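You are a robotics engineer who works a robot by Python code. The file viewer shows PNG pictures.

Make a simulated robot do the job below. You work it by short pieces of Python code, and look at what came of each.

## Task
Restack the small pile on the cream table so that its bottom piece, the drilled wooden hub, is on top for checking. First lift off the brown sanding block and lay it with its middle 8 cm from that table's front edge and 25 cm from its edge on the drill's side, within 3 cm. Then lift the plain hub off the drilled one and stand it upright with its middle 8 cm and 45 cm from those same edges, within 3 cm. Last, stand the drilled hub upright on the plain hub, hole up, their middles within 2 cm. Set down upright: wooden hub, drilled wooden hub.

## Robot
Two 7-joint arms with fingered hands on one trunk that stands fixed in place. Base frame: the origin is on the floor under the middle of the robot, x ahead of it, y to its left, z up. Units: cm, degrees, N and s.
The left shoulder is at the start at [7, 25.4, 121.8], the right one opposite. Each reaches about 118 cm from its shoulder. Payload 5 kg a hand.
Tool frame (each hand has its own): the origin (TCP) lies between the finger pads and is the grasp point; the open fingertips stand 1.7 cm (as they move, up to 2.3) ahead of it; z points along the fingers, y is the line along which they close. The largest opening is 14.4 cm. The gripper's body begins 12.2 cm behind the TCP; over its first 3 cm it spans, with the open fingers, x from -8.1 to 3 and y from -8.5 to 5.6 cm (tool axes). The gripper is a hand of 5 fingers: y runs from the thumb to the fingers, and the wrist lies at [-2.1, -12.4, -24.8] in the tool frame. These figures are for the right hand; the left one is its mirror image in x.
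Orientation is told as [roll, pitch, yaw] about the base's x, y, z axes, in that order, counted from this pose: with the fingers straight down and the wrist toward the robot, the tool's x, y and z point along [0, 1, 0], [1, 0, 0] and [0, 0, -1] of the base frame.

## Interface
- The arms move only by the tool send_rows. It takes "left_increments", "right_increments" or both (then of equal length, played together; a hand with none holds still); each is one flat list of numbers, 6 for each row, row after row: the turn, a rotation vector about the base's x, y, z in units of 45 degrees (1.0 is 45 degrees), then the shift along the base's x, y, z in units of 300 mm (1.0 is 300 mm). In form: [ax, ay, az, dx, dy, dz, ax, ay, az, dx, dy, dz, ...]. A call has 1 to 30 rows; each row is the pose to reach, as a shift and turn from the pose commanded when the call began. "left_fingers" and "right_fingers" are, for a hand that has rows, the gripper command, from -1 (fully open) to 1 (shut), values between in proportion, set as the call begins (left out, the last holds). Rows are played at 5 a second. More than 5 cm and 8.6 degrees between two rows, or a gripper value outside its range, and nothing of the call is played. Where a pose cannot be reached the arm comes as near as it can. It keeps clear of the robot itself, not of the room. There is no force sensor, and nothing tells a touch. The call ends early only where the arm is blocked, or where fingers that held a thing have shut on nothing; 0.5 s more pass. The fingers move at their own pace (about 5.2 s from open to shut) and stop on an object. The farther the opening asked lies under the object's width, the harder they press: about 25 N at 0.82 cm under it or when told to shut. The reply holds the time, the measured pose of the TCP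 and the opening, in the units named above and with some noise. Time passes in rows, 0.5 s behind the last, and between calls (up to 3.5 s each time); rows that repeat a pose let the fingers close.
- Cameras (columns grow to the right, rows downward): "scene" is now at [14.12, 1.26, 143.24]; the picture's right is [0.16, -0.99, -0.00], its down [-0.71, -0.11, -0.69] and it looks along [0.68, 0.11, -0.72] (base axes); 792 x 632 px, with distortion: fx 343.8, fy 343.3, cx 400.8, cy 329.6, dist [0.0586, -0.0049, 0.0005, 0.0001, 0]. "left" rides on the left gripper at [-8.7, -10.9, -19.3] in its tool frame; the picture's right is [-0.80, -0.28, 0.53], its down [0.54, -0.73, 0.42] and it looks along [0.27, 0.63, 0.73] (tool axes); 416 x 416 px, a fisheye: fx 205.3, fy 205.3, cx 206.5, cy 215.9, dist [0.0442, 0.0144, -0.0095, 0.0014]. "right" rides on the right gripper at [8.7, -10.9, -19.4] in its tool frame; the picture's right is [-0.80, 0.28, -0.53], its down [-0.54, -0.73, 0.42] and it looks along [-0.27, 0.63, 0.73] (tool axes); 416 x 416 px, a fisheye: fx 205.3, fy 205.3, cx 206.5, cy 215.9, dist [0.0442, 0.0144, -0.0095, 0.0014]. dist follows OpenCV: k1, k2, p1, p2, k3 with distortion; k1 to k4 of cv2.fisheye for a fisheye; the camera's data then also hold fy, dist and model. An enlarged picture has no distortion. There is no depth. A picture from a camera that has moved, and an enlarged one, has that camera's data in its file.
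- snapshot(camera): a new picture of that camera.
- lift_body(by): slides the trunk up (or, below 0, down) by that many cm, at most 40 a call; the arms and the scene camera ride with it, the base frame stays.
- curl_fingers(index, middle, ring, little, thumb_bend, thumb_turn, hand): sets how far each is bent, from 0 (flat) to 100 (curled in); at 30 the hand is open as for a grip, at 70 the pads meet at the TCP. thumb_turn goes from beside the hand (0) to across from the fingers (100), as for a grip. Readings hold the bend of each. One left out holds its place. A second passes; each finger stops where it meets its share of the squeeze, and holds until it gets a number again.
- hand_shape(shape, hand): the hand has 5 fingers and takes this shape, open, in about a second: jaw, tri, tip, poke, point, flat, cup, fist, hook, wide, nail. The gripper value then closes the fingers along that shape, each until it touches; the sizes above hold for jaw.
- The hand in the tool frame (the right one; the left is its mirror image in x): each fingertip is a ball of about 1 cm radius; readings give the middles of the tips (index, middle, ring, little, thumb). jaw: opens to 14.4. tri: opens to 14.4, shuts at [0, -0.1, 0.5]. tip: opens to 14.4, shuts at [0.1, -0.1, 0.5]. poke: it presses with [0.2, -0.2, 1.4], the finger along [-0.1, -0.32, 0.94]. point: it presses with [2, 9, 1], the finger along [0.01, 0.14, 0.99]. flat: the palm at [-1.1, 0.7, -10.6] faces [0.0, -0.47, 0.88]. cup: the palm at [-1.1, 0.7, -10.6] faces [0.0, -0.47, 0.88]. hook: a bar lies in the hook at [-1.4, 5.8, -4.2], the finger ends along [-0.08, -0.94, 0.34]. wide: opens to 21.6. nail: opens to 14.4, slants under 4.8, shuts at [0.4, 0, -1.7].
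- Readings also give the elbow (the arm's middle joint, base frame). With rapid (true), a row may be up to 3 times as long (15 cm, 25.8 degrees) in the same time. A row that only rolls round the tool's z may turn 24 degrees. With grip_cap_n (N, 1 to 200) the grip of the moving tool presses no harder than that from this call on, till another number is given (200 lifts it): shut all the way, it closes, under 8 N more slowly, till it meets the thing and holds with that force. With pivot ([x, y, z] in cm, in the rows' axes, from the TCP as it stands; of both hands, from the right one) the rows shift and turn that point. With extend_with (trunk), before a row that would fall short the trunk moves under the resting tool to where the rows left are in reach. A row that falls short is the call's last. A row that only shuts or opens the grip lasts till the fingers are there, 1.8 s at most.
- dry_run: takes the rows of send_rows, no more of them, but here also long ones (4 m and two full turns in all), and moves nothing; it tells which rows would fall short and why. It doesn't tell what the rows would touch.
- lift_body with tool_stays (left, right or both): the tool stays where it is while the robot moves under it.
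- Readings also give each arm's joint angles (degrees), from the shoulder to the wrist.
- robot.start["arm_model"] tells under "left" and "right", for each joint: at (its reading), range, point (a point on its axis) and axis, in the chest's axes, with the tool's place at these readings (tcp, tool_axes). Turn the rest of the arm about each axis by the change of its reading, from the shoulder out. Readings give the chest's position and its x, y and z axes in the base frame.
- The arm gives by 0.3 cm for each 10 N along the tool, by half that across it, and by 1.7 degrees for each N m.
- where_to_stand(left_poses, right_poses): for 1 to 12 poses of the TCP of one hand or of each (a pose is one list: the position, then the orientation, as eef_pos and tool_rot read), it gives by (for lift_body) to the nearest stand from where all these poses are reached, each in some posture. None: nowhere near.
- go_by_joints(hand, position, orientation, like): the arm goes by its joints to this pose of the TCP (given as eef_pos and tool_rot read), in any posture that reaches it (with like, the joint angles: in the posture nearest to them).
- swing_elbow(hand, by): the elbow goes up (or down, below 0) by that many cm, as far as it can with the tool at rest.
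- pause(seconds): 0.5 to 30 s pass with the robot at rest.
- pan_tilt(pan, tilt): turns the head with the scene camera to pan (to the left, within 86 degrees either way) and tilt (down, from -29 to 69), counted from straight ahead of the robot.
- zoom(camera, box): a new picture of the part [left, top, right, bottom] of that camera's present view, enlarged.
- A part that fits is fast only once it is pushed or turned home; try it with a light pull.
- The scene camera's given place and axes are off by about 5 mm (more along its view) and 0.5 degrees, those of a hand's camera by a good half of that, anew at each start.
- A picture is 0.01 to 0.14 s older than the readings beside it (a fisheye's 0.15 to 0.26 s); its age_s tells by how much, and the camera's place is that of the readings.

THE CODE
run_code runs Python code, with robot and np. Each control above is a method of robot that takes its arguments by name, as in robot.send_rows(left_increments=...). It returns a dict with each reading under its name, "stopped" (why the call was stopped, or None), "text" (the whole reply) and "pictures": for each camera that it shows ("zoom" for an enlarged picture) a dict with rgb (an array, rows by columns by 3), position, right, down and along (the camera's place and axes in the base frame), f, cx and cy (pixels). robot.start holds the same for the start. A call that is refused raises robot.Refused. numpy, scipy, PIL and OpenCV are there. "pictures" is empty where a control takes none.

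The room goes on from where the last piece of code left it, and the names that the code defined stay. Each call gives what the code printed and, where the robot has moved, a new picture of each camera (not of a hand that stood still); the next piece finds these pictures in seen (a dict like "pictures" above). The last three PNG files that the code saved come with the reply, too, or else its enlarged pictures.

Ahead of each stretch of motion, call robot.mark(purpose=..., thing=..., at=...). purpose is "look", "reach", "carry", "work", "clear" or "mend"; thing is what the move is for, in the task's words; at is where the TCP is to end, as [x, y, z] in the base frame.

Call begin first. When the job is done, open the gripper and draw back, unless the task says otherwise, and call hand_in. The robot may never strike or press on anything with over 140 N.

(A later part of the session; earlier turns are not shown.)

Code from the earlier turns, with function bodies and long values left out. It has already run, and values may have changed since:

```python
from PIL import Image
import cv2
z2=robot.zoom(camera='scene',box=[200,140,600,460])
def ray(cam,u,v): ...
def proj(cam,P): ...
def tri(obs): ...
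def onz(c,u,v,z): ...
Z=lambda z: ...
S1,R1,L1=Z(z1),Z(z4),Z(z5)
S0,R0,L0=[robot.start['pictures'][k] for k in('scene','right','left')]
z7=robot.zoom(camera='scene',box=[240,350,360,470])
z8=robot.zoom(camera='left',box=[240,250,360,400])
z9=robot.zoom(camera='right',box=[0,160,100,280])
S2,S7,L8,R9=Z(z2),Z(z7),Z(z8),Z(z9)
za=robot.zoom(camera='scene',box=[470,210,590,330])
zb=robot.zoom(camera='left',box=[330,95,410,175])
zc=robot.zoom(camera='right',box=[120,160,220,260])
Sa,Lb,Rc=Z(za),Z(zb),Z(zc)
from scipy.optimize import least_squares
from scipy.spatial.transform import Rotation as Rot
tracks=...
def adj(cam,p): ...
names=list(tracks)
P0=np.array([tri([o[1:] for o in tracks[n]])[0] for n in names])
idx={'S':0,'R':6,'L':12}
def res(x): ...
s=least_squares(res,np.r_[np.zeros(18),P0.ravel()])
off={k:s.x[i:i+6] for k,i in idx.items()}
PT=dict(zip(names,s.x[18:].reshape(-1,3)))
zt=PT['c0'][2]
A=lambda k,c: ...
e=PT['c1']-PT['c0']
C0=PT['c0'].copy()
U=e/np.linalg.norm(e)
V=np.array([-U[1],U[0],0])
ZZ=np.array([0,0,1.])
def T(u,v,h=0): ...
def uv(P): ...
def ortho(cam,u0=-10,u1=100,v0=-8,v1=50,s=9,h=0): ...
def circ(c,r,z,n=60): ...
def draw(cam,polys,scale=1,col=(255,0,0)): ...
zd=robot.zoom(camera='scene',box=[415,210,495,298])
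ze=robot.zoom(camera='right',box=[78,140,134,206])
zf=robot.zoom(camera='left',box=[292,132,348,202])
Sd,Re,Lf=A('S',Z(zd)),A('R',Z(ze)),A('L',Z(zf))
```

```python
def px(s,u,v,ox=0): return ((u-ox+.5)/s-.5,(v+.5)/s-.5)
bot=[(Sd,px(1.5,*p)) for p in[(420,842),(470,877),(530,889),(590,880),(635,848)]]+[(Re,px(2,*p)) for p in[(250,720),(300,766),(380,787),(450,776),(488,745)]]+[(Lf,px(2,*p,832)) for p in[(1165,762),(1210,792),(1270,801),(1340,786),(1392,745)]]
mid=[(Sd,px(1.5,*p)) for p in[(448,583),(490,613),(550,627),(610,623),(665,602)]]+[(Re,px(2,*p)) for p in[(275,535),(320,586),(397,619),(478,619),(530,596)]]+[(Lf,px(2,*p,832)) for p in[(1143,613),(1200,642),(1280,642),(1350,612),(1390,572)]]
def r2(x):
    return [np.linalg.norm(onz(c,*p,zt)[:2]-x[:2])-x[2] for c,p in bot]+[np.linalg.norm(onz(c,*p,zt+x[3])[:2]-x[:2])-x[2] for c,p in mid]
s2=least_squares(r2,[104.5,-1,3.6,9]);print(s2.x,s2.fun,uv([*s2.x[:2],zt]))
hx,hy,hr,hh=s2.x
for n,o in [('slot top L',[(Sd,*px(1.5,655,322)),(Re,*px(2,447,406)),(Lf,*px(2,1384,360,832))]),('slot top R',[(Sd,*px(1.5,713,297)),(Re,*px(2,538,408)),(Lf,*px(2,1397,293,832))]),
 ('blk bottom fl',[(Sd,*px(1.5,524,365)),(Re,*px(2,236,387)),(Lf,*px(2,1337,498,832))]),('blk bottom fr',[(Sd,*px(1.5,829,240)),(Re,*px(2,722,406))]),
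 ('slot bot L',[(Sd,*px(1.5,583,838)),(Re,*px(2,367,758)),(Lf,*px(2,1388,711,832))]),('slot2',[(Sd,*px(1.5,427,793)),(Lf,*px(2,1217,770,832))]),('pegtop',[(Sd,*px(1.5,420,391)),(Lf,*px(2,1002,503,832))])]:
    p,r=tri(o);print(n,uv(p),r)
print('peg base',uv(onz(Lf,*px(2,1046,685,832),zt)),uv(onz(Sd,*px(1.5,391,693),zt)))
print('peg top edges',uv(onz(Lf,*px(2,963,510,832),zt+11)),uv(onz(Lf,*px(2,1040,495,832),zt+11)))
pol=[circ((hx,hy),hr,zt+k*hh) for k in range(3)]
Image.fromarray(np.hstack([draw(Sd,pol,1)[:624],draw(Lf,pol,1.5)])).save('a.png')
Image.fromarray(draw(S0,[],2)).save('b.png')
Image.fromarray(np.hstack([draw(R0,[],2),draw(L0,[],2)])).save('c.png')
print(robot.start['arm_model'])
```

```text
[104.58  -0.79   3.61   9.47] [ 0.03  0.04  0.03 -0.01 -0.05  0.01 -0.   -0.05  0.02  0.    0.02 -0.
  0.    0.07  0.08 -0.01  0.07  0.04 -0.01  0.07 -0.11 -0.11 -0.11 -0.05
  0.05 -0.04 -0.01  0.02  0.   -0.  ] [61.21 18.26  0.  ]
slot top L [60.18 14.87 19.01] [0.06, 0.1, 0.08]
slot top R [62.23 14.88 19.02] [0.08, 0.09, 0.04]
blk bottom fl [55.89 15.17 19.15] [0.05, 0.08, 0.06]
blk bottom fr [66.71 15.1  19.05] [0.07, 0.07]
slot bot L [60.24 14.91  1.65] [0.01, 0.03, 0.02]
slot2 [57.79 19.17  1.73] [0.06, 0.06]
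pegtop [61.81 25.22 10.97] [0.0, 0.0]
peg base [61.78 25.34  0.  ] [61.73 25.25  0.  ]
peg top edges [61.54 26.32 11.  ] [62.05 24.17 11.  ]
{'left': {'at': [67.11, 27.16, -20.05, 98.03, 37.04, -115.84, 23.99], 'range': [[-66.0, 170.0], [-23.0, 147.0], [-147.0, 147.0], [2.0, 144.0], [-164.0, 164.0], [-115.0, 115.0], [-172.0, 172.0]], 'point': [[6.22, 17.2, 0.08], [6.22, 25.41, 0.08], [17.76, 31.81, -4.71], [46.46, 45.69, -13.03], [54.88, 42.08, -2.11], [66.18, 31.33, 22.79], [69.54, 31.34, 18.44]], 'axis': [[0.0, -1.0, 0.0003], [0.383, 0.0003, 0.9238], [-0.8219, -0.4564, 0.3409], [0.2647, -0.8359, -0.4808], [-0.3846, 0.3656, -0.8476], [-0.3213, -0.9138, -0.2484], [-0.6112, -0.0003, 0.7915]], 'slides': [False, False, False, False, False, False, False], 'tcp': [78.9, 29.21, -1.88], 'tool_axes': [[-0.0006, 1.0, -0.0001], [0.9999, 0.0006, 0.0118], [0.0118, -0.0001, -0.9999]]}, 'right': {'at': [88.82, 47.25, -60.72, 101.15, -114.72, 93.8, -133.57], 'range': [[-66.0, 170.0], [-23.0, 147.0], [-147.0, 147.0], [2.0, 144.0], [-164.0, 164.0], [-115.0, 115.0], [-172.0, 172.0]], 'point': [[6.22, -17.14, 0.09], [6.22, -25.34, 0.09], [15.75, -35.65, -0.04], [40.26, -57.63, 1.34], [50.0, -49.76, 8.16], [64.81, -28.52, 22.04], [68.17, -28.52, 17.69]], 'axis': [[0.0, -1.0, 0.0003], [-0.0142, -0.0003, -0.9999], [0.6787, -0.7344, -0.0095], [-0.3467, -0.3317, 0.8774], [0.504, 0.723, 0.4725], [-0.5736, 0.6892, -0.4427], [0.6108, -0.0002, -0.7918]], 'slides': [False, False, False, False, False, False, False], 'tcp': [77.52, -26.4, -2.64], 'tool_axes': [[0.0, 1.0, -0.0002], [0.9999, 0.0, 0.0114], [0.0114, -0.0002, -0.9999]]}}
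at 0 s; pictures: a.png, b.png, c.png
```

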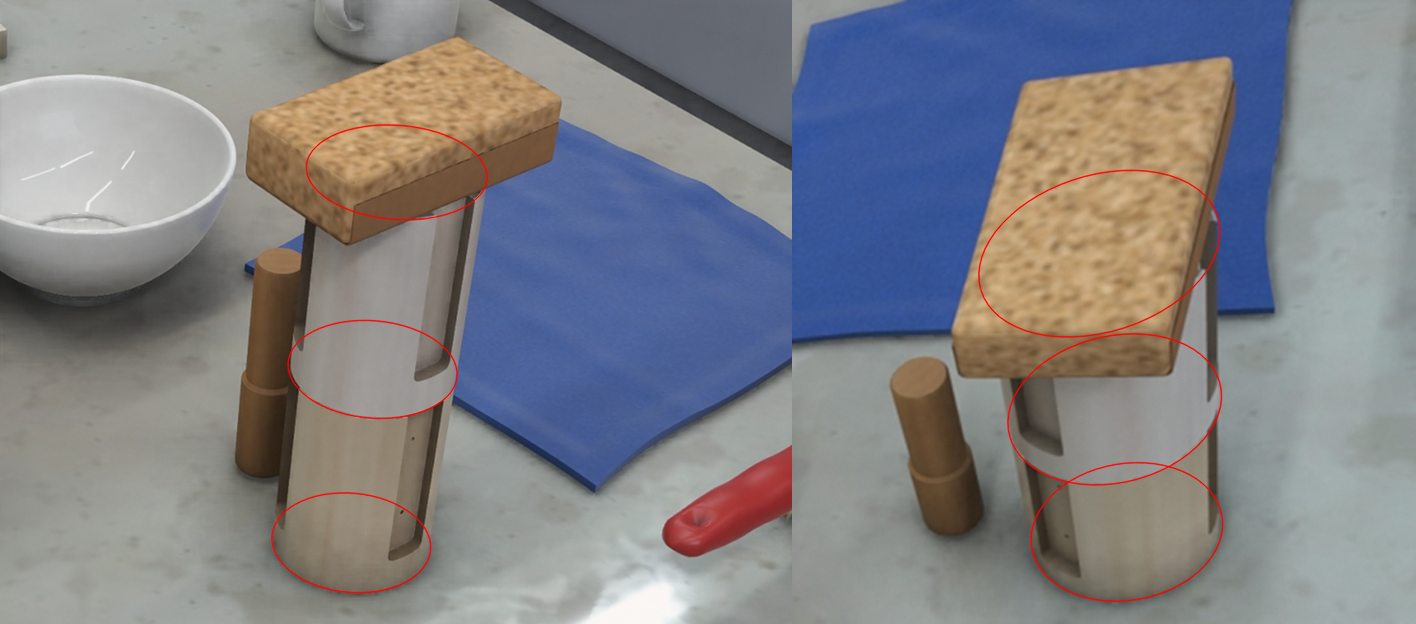

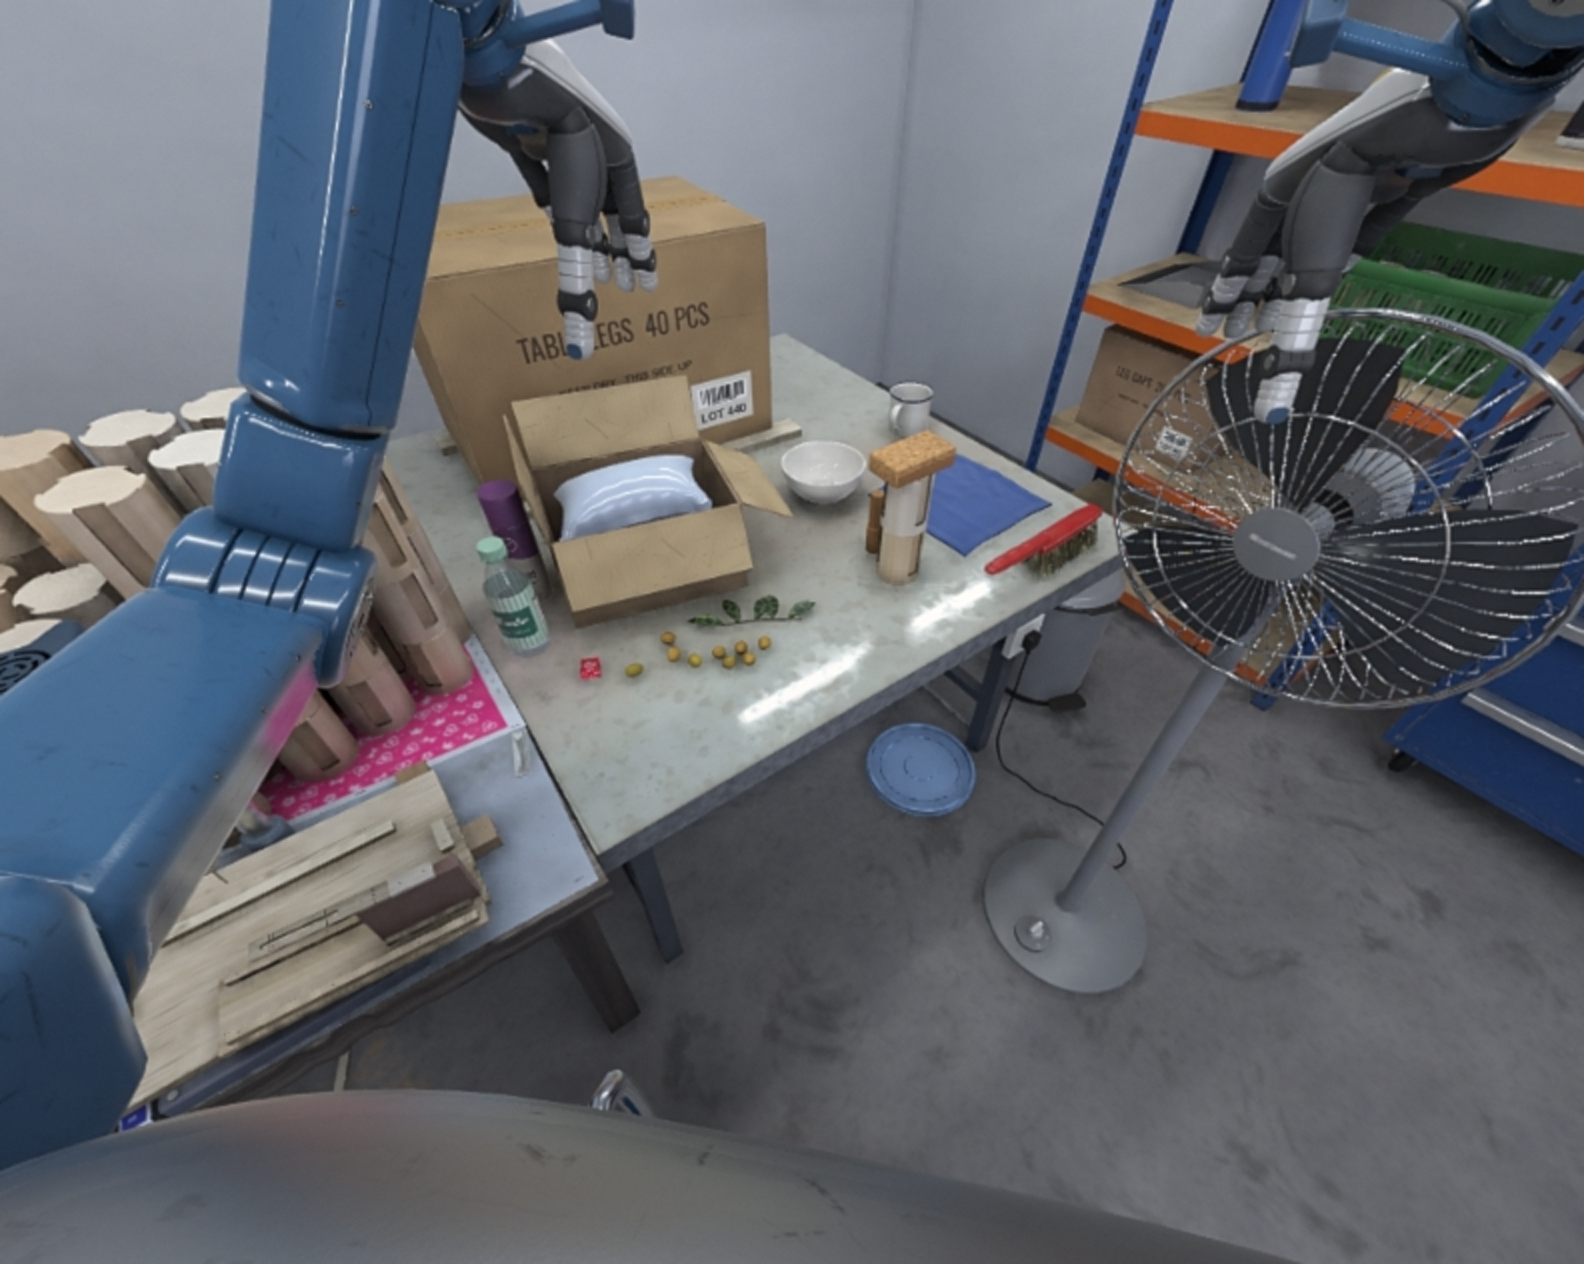

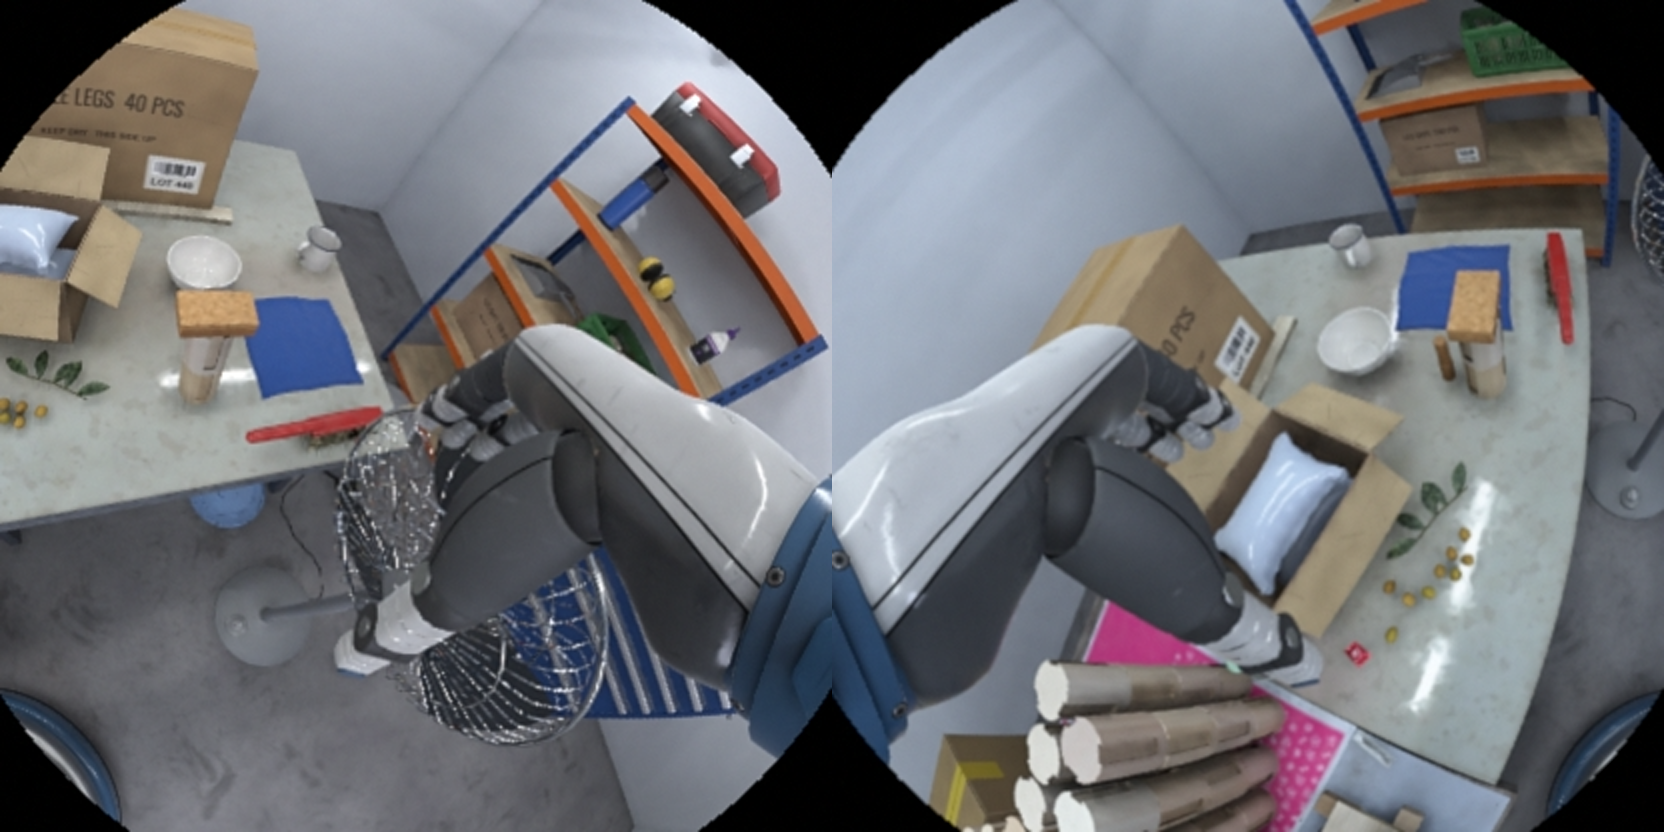

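```python
S0a,R0a,L0a=A('S',S0),A('R',R0),A('L',L0)
obs=[(S0a,px(2,*p)) for p in[(1117,510),(1160,400),(1250,333),(1370,312),(1500,345),(1580,420),(1500,675),(1350,707),(1220,670),(1140,590)]]+[(A('R',Rc),p) for p in[(213,400),(228,310),(262,240),(300,205),(350,185)]]+[(A('L',Lb),p) for p in[(322,160),(345,90),(400,10),(337,208),(400,242)]]
rays=[ray(c,*p) for c,p in obs]
def ring(x,n=720):
    nrm=np.array([np.cos(x[4])*np.cos(x[3]),np.cos(x[4])*np.sin(x[3]),np.sin(x[4])])
    a=np.cross(nrm,ZZ);a/=np.linalg.norm(a);b=np.cross(a,nrm);t=np.linspace(0,2*np.pi,n)[:,None]
    return x[:3]+x[5]*(np.cos(t)*a+np.sin(t)*b)
def r3(x):
    P=ring(x,4000);return [np.min(np.linalg.norm(np.cross(P-o,d),axis=1)) for o,d in rays]
best=min([least_squares(r3,[70,-38,95,a,0,20],diff_step=1e-3) for a in(2.0,2.4,2.8,3.1)],key=lambda s:s.cost)
fan=best.x;print(fan,np.degrees(fan[3:5]),best.fun);print(ring(fan,9))
for n,o in [('stack',[(S0a,*px(2,222,405)),(L0a,*px(2,1052,688,832))]),('stack2',[(S0a,*px(2,195,452)),(L0a,*px(2,1082,750,832))]),('stack3',[(S0a,*px(2,127,430)),(L0a,*px(2,1045,753,832))]),
 ('flap tip',[(S0a,*px(2,793,517)),(L0a,*px(2,1402,414,832)),(R0a,*px(2,117,307))]),('flap tip2',[(S0a,*px(2,750,455)),(L0a,*px(2,1312,384,832)),(R0a,*px(2,142,237))]),
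 ('front flap R',[(S0a,*px(2,752,568)),(L0a,*px(2,1411,488,832)),(R0a,*px(2,57,337))]),('front flap L',[(S0a,*px(2,571,611)),(L0a,*px(2,1320,637,832))]),('bottle',[(S0a,*px(2,491,546)),(L0a,*px(2,1233,665,832))])]:
    p,r=tri(o);print(n,p,uv(p),r)
```

```text
[ 83.26 -41.29  98.32   2.35  -0.01  20.93] [134.51  -0.65] [0.18 0.39 0.08 0.05 0.05 0.04 0.06 0.02 0.04 0.27 0.22 0.11 0.15 0.17
 0.25 0.02 0.01 0.07 0.06 0.07]
[[ 98.19 -26.62  98.32]
 [ 93.7  -30.8  113.11]
 [ 83.1  -41.13 119.24]
 [ 72.6  -51.55 113.11]
 [ 68.34 -55.96  98.32]
 [ 72.83 -51.79  83.52]
 [ 83.43 -41.46  77.39]
 [ 93.93 -31.04  83.52]
 [ 98.19 -26.62  98.32]]
stack [ 80.94  77.17 103.13] [-10.68  56.55  31.81] [1.79, 1.79]
stack2 [ 71.27  72.49 102.98] [-14.2   46.41  31.66] [1.93, 1.93]
stack3 [ 71.66  79.28 104.47] [-18.73  51.48  33.15] [1.83, 1.83]
flap tip [102.56  16.16  81.71] [47.78 28.8  10.39] [0.1, 0.3, 0.21]
flap tip2 [118.27  25.86  81.75] [52.   46.77 10.44] [0.7, 0.1, 0.79]
front flap R [93.02 21.   78.74] [37.63 25.46  7.42] [0.22, 0.09, 0.27]
front flap L [79.26 43.19 79.11] [12.2  31.38  7.79] [0.14, 0.14]
bottle [78.62 51.34 89.83] [ 5.97 36.68 18.51] [0.51, 0.51]
at 0 s; pictures: none, as the robot has not moved
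```

```python
RB=np.array([[0,1,0],[1,0,0],[0,0,-1.]]).T
def R_of(rpy): return Rot.from_euler('xyz',rpy,degrees=True).as_matrix()@RB
def rpy_of(R): return Rot.from_matrix(R@RB.T).as_euler('xyz',degrees=True)
def dirn(a): a=np.radians(a);return np.array([np.cos(a),np.sin(a),0])
def ori(phi,lean):
    # closing axis along heading phi (level); fingers lean toward phi+90 by lean
    y=dirn(phi);b=np.radians(lean);z=-ZZ*np.cos(b)+dirn(phi+90)*np.sin(b)
    return np.stack([np.cross(y,z),y,z],1)
cur={'p':np.array(robot.start['right_eef_pos']),'R':R_of(robot.start['right_tool_rot'])}
def inc(poses):
    out=[]
    for p,R in poses:
        out+=list(np.degrees(Rot.from_matrix(R@cur['R'].T).as_rotvec())/45)+list((np.array(p)-cur['p'])/30)
    return [float(a) for a in out]
H=np.array([hx,hy,zt]);B=T(61.28,18.2,0)
for lean in(0,-8,-14,-20):
    Rb=ori(45,lean)
    print(lean,rpy_of(Rb),robot.dry_run(right_increments=inc([(B+29*ZZ,Rb),(B+21.8*ZZ,Rb)]))['text'])
am=robot.start['arm_model']['right']
def fk(q,st=robot.start):
    R=np.eye(3);t=np.zeros(3);pts=[]
    for i in range(7):
        p=np.array(am['point'][i]);a=np.array(am['axis'][i]);pts.append(R@p+t)
        Ri=Rot.from_rotvec(a/np.linalg.norm(a)*np.radians(q[i]-am['at'][i])).as_matrix()
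        t=t+R@(p-Ri@p);R=R@Ri
    Cc=np.array(st['chest axes']).T;c=np.array(st['chest position'])
    return Cc@(R@np.array(am['tcp'])+t)+c,Cc@R@np.array(am['tool_axes']).T,np.array(pts)@Cc.T+c
q0=np.array(robot.start['right_joint angles'])
print(fk(q0))
for e4 in(2,10,20,30,40):
    q=q0.copy();q[3]=e4;P=fk(q)[2];print(e4,np.linalg.norm(P[5]-P[1]))
sh=fk(q0)[2][1]
for n,p,R in [('b%d'%l,B+22*ZZ,ori(45,l)) for l in(0,-8,-14,-20)]+[('h%d'%l,H+7*ZZ,ori(-50,l)) for l in(20,30,35,40,45)]:
    w=p+R@[-2.1,-12.4,-24.8];print(n,w,np.linalg.norm(w-sh))
```

```text
0 [ 0.  0. 45.] right hand would fall short: row 1, 2 (row 1: joint 7 at its end (1 is at the shoulder); short by 12.0 cm and 13.0 degrees; no clear posture reaches the last pose from here; it does with the tool turned by [21.0, -21.0, 0.0] degrees about the base axes; with extend_with the robot looks for a place from which the rows are in reach)
right fingertips at the last pose, as now bent (base frame): [[109.5, 5.5, 92.7], [111.3, 3.8, 92.6], [113.0, 2.3, 93.2], [114.4, 0.5, 95.8], [98.5, -6.7, 92.9]]
-8 [-8.  0. 45.] right hand would fall short: row 1, 2 (row 1: joint 7 at its end (1 is at the shoulder); short by 10.4 cm and 12.0 degrees; another posture of the arm reaches the last pose; with extend_with the robot looks for a place from which the rows are in reach)
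right fingertips at the last pose, as now bent (base frame): [[109.5, 5.5, 92.6], [111.4, 3.8, 92.8], [113.0, 2.3, 93.7], [114.1, 0.8, 96.6], [98.6, -6.7, 92.9]]
-14 [-14.   0.  45.] right hand would fall short: row 1, 2 (row 1: joint 7 at its end (1 is at the shoulder); short by 8.6 cm and 10.0 degrees; another posture of the arm reaches the last pose; with extend_with the robot looks for a place from which the rows are in reach)
right fingertips at the last pose, as now bent (base frame): [[109.6, 5.4, 92.5], [111.4, 3.8, 93.0], [112.9, 2.4, 94.1], [113.8, 1.1, 97.2], [98.6, -6.8, 92.9]]
-20 [-20.   0.  45.] right hand would fall short: row 1, 2 (row 1: joint 7 at its end (1 is at the shoulder); short by 6.7 cm and 8.0 degrees; another posture of the arm reaches the last pose; with extend_with the robot looks for a place from which the rows are in reach)
right fingertips at the last pose, as now bent (base frame): [[109.6, 5.4, 92.4], [111.4, 3.8, 93.2], [112.9, 2.4, 94.5], [113.5, 1.4, 97.7], [98.6, -6.8, 92.9]]
(array([ 78.49, -26.43, 118.62]), array([[ 0.,  1.,  0.],
       [ 1., -0.,  0.],
       [ 0.,  0., -1.]]), array([[  7.19, -17.12, 121.83],
       [  7.19, -25.32, 121.82],
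       [ 16.71, -35.63, 121.63],
       [ 41.22, -57.62, 122.83],
       [ 51.02, -49.77, 129.6 ],
       [ 65.95, -28.56, 143.39],
       [ 69.28, -28.56, 139.02]]))
2 90.11366659942207
10 90.27524241876148
20 89.85981707761212
30 88.76160147600137
40 86.98899001057798
b0 [ 97.3  -11.13 118.12] 91.28927336539293
b-8 [ 94.84  -8.68 118.17] 89.289638865656
b-14 [ 93.01  -6.85 117.89] 87.87127475937531
b-20 [ 91.21  -5.05 117.34] 86.54425253111334
h20 [ 88.6    1.99 100.9 ] 88.37473597091656
h30 [85.71 -0.43 98.75] 85.54397979897507
h35 [84.39 -1.54 97.43] 84.38223450158489
h40 [83.16 -2.57 95.97] 83.41185474365582
h45 [82.03 -3.52 94.37] 82.64707923210909
at 0 s; pictures: scene
```

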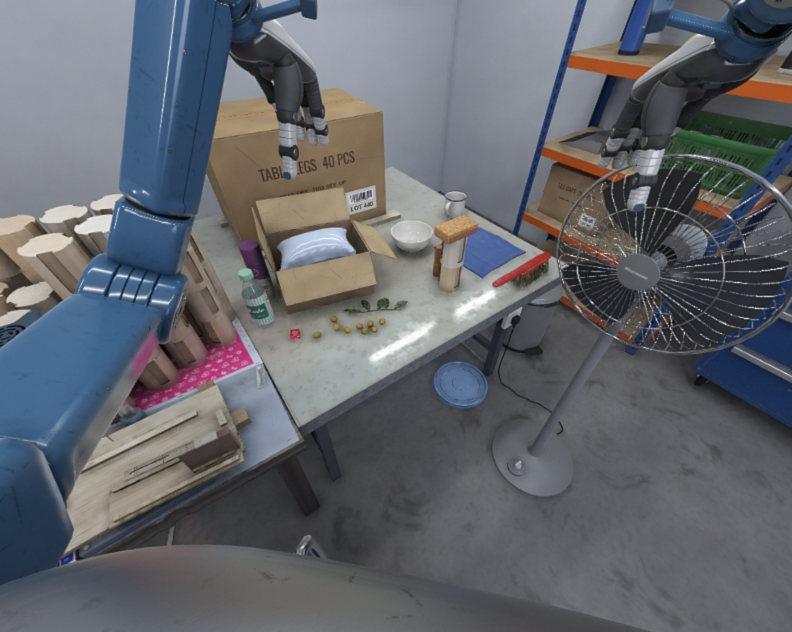

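```python
TB=T(25,8);TH=T(45,8)
for lb,lh in((10,30),(14,35),(18,40)):
    Rb=ori(-45,lb);Rh=ori(-50,lh)
    ps=[(B+32*ZZ,Rb),(B+21*ZZ,Rb),(B+26*ZZ,Rb),(TB+12*ZZ,Rb),(TB+2*ZZ,Rb),(TB+14*ZZ,Rb),(H+26*ZZ,Rh),(H+16*ZZ,Rh),(TH+6.5*ZZ,Rh),(H+20*ZZ,Rh),(H+6.5*ZZ,Rh),(TH+16*ZZ,Rh)]
    d=robot.dry_run(right_increments=inc(ps));print(lb,lh,d['text'])
print(d.keys())
rng=np.array(am['range'])
def ik(p,R,q,st=robot.start):
    def r(x):
        a,b,_=fk(x,st);return np.r_[a-p,np.degrees(Rot.from_matrix(b@R.T).as_rotvec()),(x-q)*0.005]
    s=least_squares(r,np.clip(q,rng[:,0]+.01,rng[:,1]-.01),bounds=(rng[:,0],rng[:,1]));return s.x,np.linalg.norm(s.fun[:6])
from scipy.spatial.transform import Slerp
Rb=ori(-45,14);Rh=ori(-50,35)
ps=[(cur['p'],cur['R']),(B+32*ZZ,Rb),(B+21*ZZ,Rb),(B+26*ZZ,Rb),(TB+12*ZZ,Rb),(TB+2*ZZ,Rb),(TB+14*ZZ,Rb),(H+26*ZZ,Rh),(H+16*ZZ,Rh),(TH+6.5*ZZ,Rh),(H+20*ZZ,Rh),(H+6.5*ZZ,Rh),(TH+16*ZZ,Rh)]
q=q0.copy()
for (a,Ra),(b,Rb_) in zip(ps,ps[1:]):
    sl=Slerp([0,1],Rot.from_matrix([Ra,Rb_]))
    for t in np.linspace(0,1,6)[1:]: q,er=ik(a+(b-a)*t,sl(t).as_matrix(),q)
    P=fk(q)[2];print(b,q.round(),round(er,2),'elbow',P[3].round(),'wrist',P[5].round())
```

```text
10 30 every row is in reach
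right fingertips at the last pose, as now bent (base frame): [[91.7, -2.0, 87.4], [90.1, -3.5, 86.1], [88.4, -5.0, 85.4], [85.8, -6.9, 86.6], [80.5, 10.0, 87.1]]
14 35 every row is in reach
right fingertips at the last pose, as now bent (base frame): [[91.7, -2.1, 87.5], [90.2, -3.4, 86.0], [88.6, -4.9, 85.1], [85.8, -6.8, 86.0], [80.5, 10.0, 87.1]]
18 40 every row is in reach
right fingertips at the last pose, as now bent (base frame): [[91.6, -2.1, 87.6], [90.3, -3.3, 85.9], [88.7, -4.8, 84.9], [85.9, -6.7, 85.5], [80.5, 10.0, 87.1]]
dict_keys(['stopped', 'text', 'every row is in reach', 'right fingertips at the last pose, as now bent (base frame)', 'pictures'])
[104.58  -0.88 103.32] [  87.   -1.  -71.   38. -142.   82.  -94.] 0.0 elbow [ 54. -21. 121.] wrist [ 90.   2. 127.]
[104.58  -0.88  92.32] [  81.   -1.  -74.   37. -145.   76.  -90.] 0.0 elbow [ 53. -21. 115.] wrist [ 90.   2. 116.]
[104.58  -0.88  97.32] [  84.   -1.  -73.   38. -143.   79.  -91.] 0.0 elbow [ 54. -21. 118.] wrist [ 90.   2. 121.]
[71.74 17.61 83.32] [  66.    0.  -82.   88. -153.  109.  -54.] 0.0 elbow [ 50. -22. 103.] wrist [ 57.  21. 107.]
[71.74 17.61 73.32] [  61.   -0.  -87.   82. -157.  101.  -52.] 0.0 elbow [ 48. -22.  99.] wrist [57. 21. 97.]
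[71.74 17.61 85.32] [  67.    0.  -81.   89. -152.  110.  -55.] 0.0 elbow [ 51. -22. 104.] wrist [ 57.  21. 109.]
[104.58  -0.79  97.32] [  76.   11.  -71.   62. -153.   73.  -67.] 0.0 elbow [ 53. -31. 112.] wrist [ 84.  -2. 116.]
[104.58  -0.79  87.32] [  71.   10.  -73.   58. -157.   67.  -64.] 0.0 elbow [ 52. -30. 107.] wrist [ 84.  -2. 106.]
[85.86  3.45 77.82] [  64.   18.  -86.   88. -164.   82.  -42.] 0.0 elbow [ 48. -37. 102.] wrist [66.  3. 97.]
[104.58  -0.79  91.32] [  76.   11.  -79.   60. -151.   68.  -61.] 0.0 elbow [ 53. -31. 111.] wrist [ 84.  -2. 110.]
[104.58  -0.79  77.82] [  69.    8.  -82.   50. -157.   58.  -57.] 0.0 elbow [ 51. -28. 105.] wrist [84. -2. 97.]
[85.86  3.45 87.32] [  69.   19.  -82.   94. -159.   88.  -45.] 0.0 elbow [ 50. -38. 106.] wrist [ 66.   3. 106.]
at 0 s; pictures: scene
```

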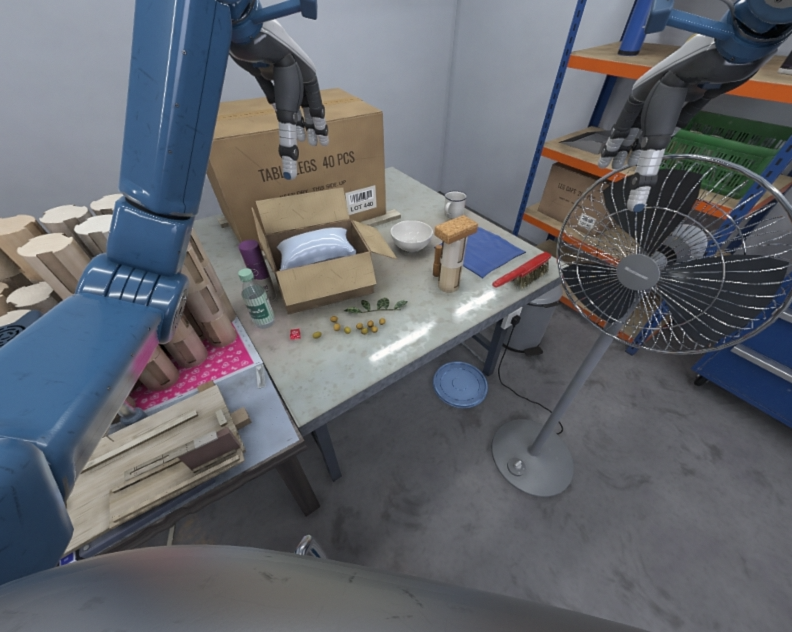

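```python
from scipy.interpolate import BSpline
def path(ctrl,R1=None,vmax=4.2,rspan=(0,1),nmin=3,p0=None,R0=None):
    # smooth B-spline from the commanded pose; eased at both ends
    p0=cur['p'] if p0 is None else p0;R0=cur['R'] if R0 is None else R0
    R1=R0 if R1 is None else R1
    c=np.array([p0]+list(ctrl),float);k=min(2,len(c)-1)
    sp=BSpline(np.r_[[0]*k,np.linspace(0,1,len(c)-k+1),[1]*k],c,k)
    tt=np.linspace(0,1,800);P=sp(tt);s=np.r_[0,np.cumsum(np.linalg.norm(np.diff(P,axis=0),axis=1))]
    sl=Slerp([0,1],Rot.from_matrix([R0,R1]))
    for n in range(nmin,31):
        t=np.linspace(0,1,n+1);f=t*t*(3-2*t)
        ps=sp(np.interp(f*s[-1],s,tt));Rs=sl(np.clip((f-rspan[0])/(rspan[1]-rspan[0]),0,1))
        if np.linalg.norm(np.diff(ps,axis=0),axis=1).max()<=vmax and np.degrees((Rs[1:]*Rs[:-1].inv()).magnitude()).max()<=8: break
    return list(zip(ps[1:],Rs[1:].as_matrix()))
HS=np.array([[0.9,8.2,.5,1.2],[-1.6,8.2,.6,1.2],[-3.9,8.3,0,1.2],[-6.1,8,-2.7,1.2],[0,-8.3,.3,1.2],[1.5,8.5,-5,2],[-6,8,-6,2],[0,-7.5,-5,2],[1,4,-10,3],[-5.5,4,-10,3],[0,-5,-11,3],[-2,-3,-15,5.5],[-2.1,-9,-20.4,6],[-2.1,-12.4,-24.8,7],[8.7,-10.9,-19.4,3.5]])
LS=np.array(robot.start['left_eef_pos'])+(HS[:,:3]*[-1,1,1])@R_of(robot.start['left_tool_rot']).T
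def clear(ps):
    nf=dirn(np.degrees(fan[3]));df=[];dl=[]
    for p,R in ps:
        P=p+HS[:,:3]@R.T;d=P-fan[:3];a=d@nf;r=np.linalg.norm(d-np.outer(a,nf),axis=1)
        df.append((np.hypot(np.maximum(abs(a)-6,0),np.maximum(r-21.3,0))-HS[:,3]).min())
        dl.append((np.linalg.norm(P[:,None]-LS[None],axis=2)-HS[:,3][:,None]-HS[:,3][None]).min())
    print('fan',np.round(df,1));print('left hand',np.round(dl,1))
def go(ps,fingers=None,**kw):
    global last
    if fingers is not None: kw['right_fingers']=fingers
    last=robot.send_rows(right_increments=inc(ps),**kw)
    cur['p'],cur['R']=np.array(ps[-1][0]),ps[-1][1]
    print('stopped',last['stopped'],'cmd',cur['p'],rpy_of(cur['R']))
    for k in('time','right_eef_pos','right_tool_rot','right_grip_width','right_fingertips','right_bend','right_joint angles','right_elbow','left_eef_pos','chest position'): print(' ',k,last.get(k))
    return last
Rb=ori(-45,14)
p1=path([[83,-16,119],[98,-3,115],B+[-.5,0,35],B+28*ZZ],Rb,rspan=(.12,.9))
print(len(p1));clear(p1);print(robot.dry_run(right_increments=inc(p1))['text'])
```

```text
17
fan [ 0.2  0.9  2.1  3.7  5.5  7.4  9.2 11.  12.7 14.3 15.2 15.  14.3 13.8
 13.6 13.3 13.2]
left hand [30.8 29.5 27.6 25.1 22.1 19.3 17.3 16.4 16.8 16.5 15.8 15.5 15.3 15.4
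 15.6 15.8 15.9]
every row is in reach
right fingertips at the last pose, as now bent (base frame): [[110.8, -5.9, 99.1], [109.2, -7.6, 98.4], [107.6, -9.4, 98.4], [105.4, -11.1, 100.4], [98.6, 5.1, 99.1]]
at 0 s; pictures: scene
```

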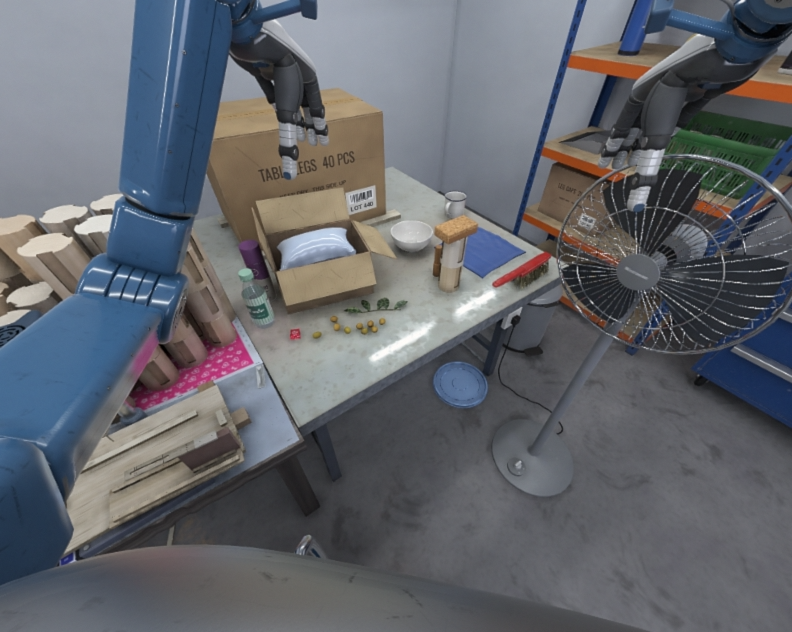

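```python
robot.mark(purpose='reach',thing='brown sanding block',at=[float(a) for a in B+21.3*ZZ])
go(p1)
if last['stopped'] is None:
    r=robot.hand_shape(shape='tri',hand='right');print(r['text'])
```

```text
stopped None cmd [104.58  -0.88  99.32] [ 14.   0. -45.]
  time 3.9
  right_eef_pos [104.58, -0.79, 99.27]
  right_tool_rot [13.8, 0.1, -45.0]
  right_grip_width 14.39
  right_fingertips [[0.89, 8.09, 0.53], [-1.59, 8.26, 0.63], [-3.88, 8.31, 0.0], [-6.09, 8.02, -2.62], [-0.07, -8.26, 0.31]]
  right_bend [30.0, 30.0, 30.0, 30.0, 30.0, 97.0]
  right_joint angles [86.5, 0.7, -76.8, 41.1, -138.4, 80.1, -89.6]
  right_elbow [53.82, -22.64, 119.79]
  left_eef_pos [80.34, 29.36, 118.74]
  chest position [0.92, 0.16, 121.96]
time: 4.8
left_eef_pos: [80.34, 29.36, 118.76]
left_tool_rot: [0.1, 0.1, 0.1]
left_grip_width: 14.35
left_shape: jaw
left_bend: [30.0, 30.0, 30.0, 30.0, 30.0, 97.0]
left_fingertips: [[-0.89, 8.08, 0.49], [1.54, 8.18, 0.58], [3.92, 8.3, -0.06], [6.13, 8.02, -2.55], [0.0, -8.35, 0.28]]
left_joint angles: [67.1, 27.1, -20.1, 98.2, 37.0, -116.0, 24.1]
left_elbow: [47.19, 45.67, 108.27]
right_eef_pos: [104.57, -0.8, 99.27]
right_tool_rot: [13.8, 0.2, -45.0]
right_grip_width: 14.24
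right_shape: tri
right_bend: [31.0, 30.0, 92.0, 93.0, 31.0, 97.0]
right_fingertips: [[1.16, 8.05, 0.47], [-1.29, 8.15, 0.66], [-3.58, -1.1, -7.06], [-5.06, -1.32, -8.04], [-0.07, -8.26, 0.31]]
right_joint angles: [86.5, 0.7, -76.8, 41.1, -138.4, 80.1, -89.6]
right_elbow: [53.82, -22.64, 119.79]
trunk travel left (down, up): [-31.6, 62.4]
chest position: [0.91, 0.16, 121.96]
chest axes: [[1.0, 0.0, -0.0073], [0.0, 1.0, -0.0015], [0.0073, 0.0015, 1.0]]
head pan, tilt: [9.0, 45.9]
at 5 s; pictures: scene, right
```

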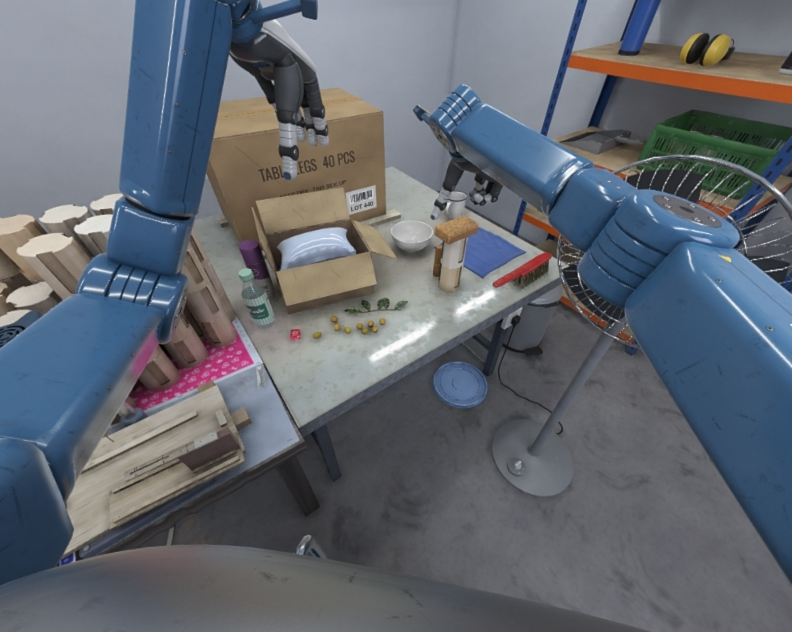

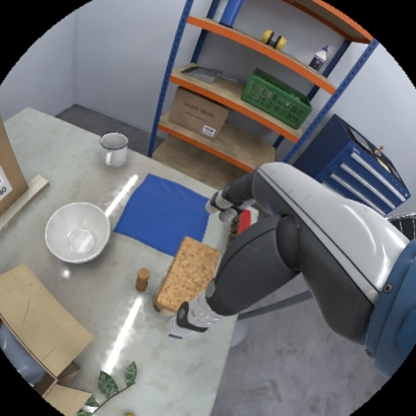

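```python
def axes(c): return np.stack([c['right'],c['down'],c['along']],1)
base={'S':S0,'R':R0,'L':L0}
def A(k,c):
    M=axes(c)@axes(base[k]).T
    return adj(c,np.r_[M@off[k][:3],M@off[k][3:]])
def rect(c,z,a=5.5,b=3.15): return np.array([c+U*i*a+V*j*b+z*ZZ for i,j in((-1,-1),(1,-1),(1,1),(-1,1),(-1,-1))])
Rg=Z(robot.zoom(camera='right',box=[115,205,245,335]));Lg=Z(robot.zoom(camera='left',box=[280,95,380,205]))
pol=[rect(B,21.8),rect(B,19.05),circ(T(61.8,25.22),1.1,zt+11)]
Image.fromarray(np.hstack([draw(A('R',Rg),pol,2),draw(A('L',Lg),pol,2)])).save('a.png')
```

```text
at 5 s; pictures: a.png
```

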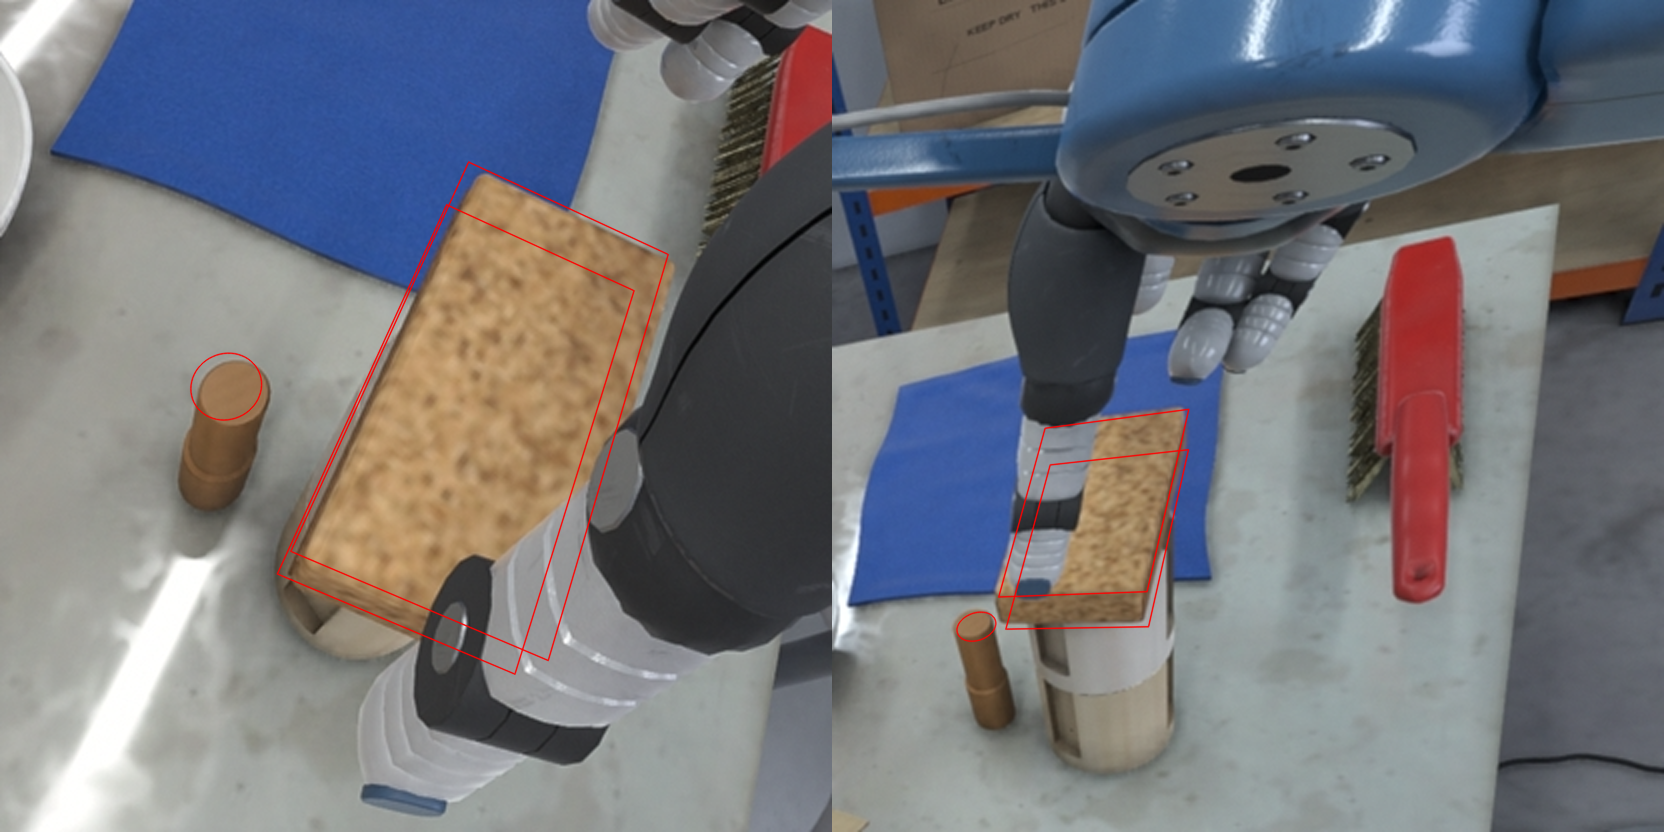

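```python
Rb=ori(-45,10);G1=B-0.1*V+21.65*ZZ
go(path([G1],Rb,vmax=2.0))
if last['stopped'] is None:
    go([(G1,Rb)],fingers=1,grip_cap_n=12)
def tips():
    P=np.array(last['right_eef_pos'])+np.array(last['right_fingertips'])@R_of(last['right_tool_rot']).T
    print('tips uvh',np.array([uv(p) for p in P[[0,1,4]]]))
tips()
Rg=Z(robot.zoom(camera='right',box=[115,170,295,350]));Lg=Z(robot.zoom(camera='left',box=[280,115,370,205]));Sg=Z(robot.zoom(camera='scene',box=[415,200,495,298]))
Image.fromarray(np.hstack([draw(Rg,[],1.5),draw(Lg,[],1.5),Sg['rgb'][:624]])).save('a.png')
```

```text
stopped None cmd [104.51  -0.95  92.97] [ 10.  -0. -45.]
  time 7.0
  right_eef_pos [104.39, -0.93, 92.91]
  right_tool_rot [9.8, -0.1, -45.1]
  right_grip_width 14.24
  right_fingertips [[1.25, 8.17, 0.46], [-1.17, 8.16, 0.49], [-3.59, -0.98, -7.8], [-5.06, -1.2, -8.77], [-0.07, -8.26, 0.31]]
  right_bend [31.0, 30.0, 95.0, 96.0, 30.0, 97.0]
  right_joint angles [85.9, -2.4, -86.1, 34.6, -132.4, 76.0, -89.7]
  right_elbow [53.45, -20.04, 119.23]
  left_eef_pos [80.3, 29.34, 118.79]
  chest position [0.87, 0.05, 122.01]
stopped None cmd [104.51  -0.95  92.97] [ 10.   0. -45.]
  time 9.3
  right_eef_pos [104.2, -0.85, 92.94]
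  right_tool_rot [9.8, -0.1, -45.1]
  right_grip_width 10.58
  right_fingertips [[1.24, 5.95, 0.64], [-1.34, 6.01, 0.47], [-3.5, -1.07, -8.47], [-5.15, -1.07, -9.38], [-0.01, -6.59, 0.42]]
  right_bend [42.0, 42.0, 98.0, 99.0, 39.0, 99.0]
  right_joint angles [85.9, -2.4, -86.1, 34.6, -132.3, 76.1, -89.7]
  right_elbow [53.45, -20.04, 119.23]
  left_eef_pos [80.31, 29.37, 118.77]
  chest position [0.88, 0.08, 122.01]
tips uvh [[66.94 19.28 21.21]
 [67.   16.71 20.94]
 [54.4  18.02 21.19]]
at 9 s; pictures: scene, right
```

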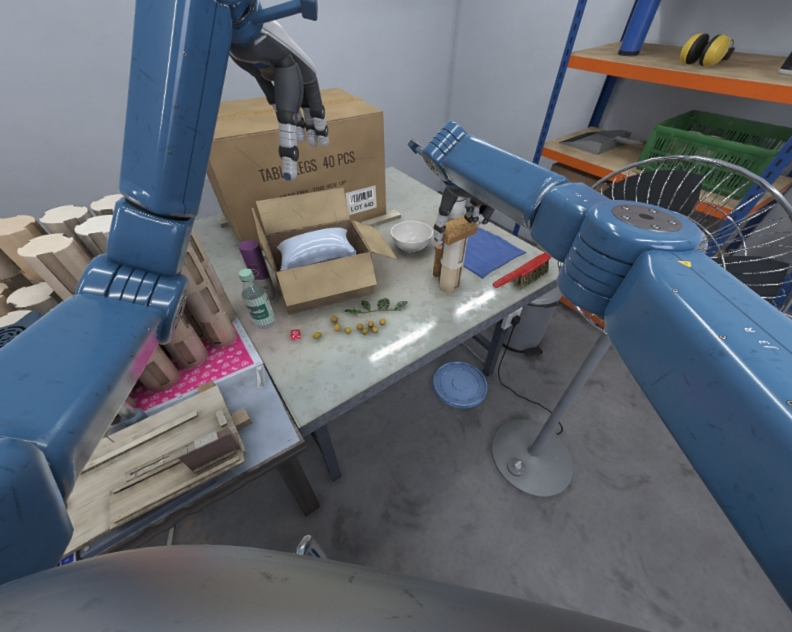

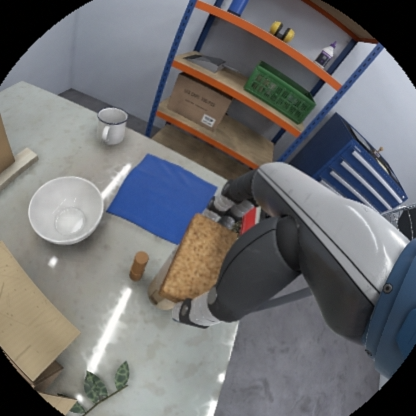

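View /workdir/runs/start0/a.png

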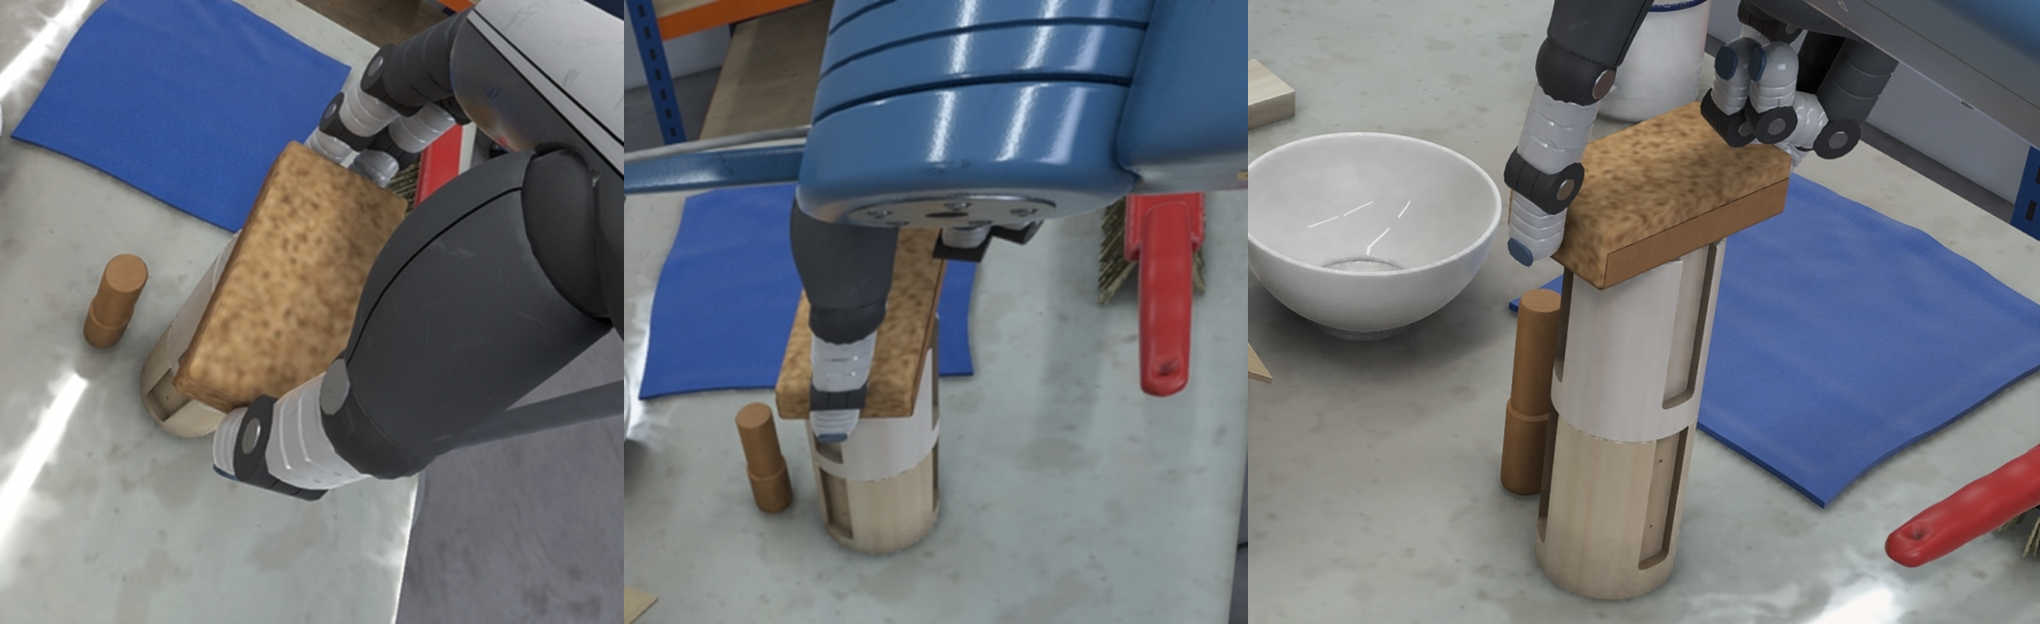

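```python
pol=[rect(B,21.8),rect(B,19.05),circ(T(61.8,25.22),1.1,zt+11)]+[circ((hx,hy),hr,zt+k*9.5) for k in range(2)]
Image.fromarray(np.hstack([draw(A('R',Rg),pol,1.5),draw(A('L',Lg),pol,1.5),draw(A('S',Sg),pol,1)[:624]])).save('chk1.png')
P1=TB+0.25*U+(21.65-19.05)*ZZ
p2=path([G1+6*ZZ,T(50,11,26),T(28,6.5,14),P1+3*ZZ],Rb,vmax=4)
print(len(p2));clear(p2);print(np.array([uv(p) for p,_ in p2]));print(robot.dry_run(right_increments=inc(p2))['text'])
```

```text
19
fan [12.7 12.8 12.9 12.3 11.5 11.1 11.8 13.6 16.1 19.  22.  25.  27.7 30.1
 31.9 33.4 34.3 34.9 35.1]
left hand [16.3 16.  15.5 14.3 12.5 11.1 10.   9.   8.8  9.5  7.8  7.2  8.   9.7
 11.7 13.1 14.2 14.9 15.2]
[[61.27 18.1  22.05]
 [61.17 18.03 23.17]
 [60.67 17.72 24.85]
 [59.23 16.81 26.41]
 [56.9  15.34 26.92]
 [54.17 13.69 26.54]
 [51.09 12.25 25.63]
 [47.8  11.03 24.35]
 [44.41 10.02 22.8 ]
 [41.    9.18 21.07]
 [37.67  8.49 19.25]
 [34.56  7.94 17.25]
 [31.81  7.58 15.08]
 [29.53  7.41 12.82]
 [27.77  7.43 10.61]
 [26.55  7.57  8.62]
 [25.78  7.77  7.02]
 [25.38  7.94  5.97]
 [25.25  8.    5.6 ]]
every row is in reach
right fingertips at the last pose, as now bent (base frame): [[77.0, 14.2, 76.6], [75.1, 12.4, 76.3], [67.5, 14.7, 84.7], [66.2, 13.6, 85.3], [67.1, 22.2, 76.6]]
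at 9 s; pictures: scene
```

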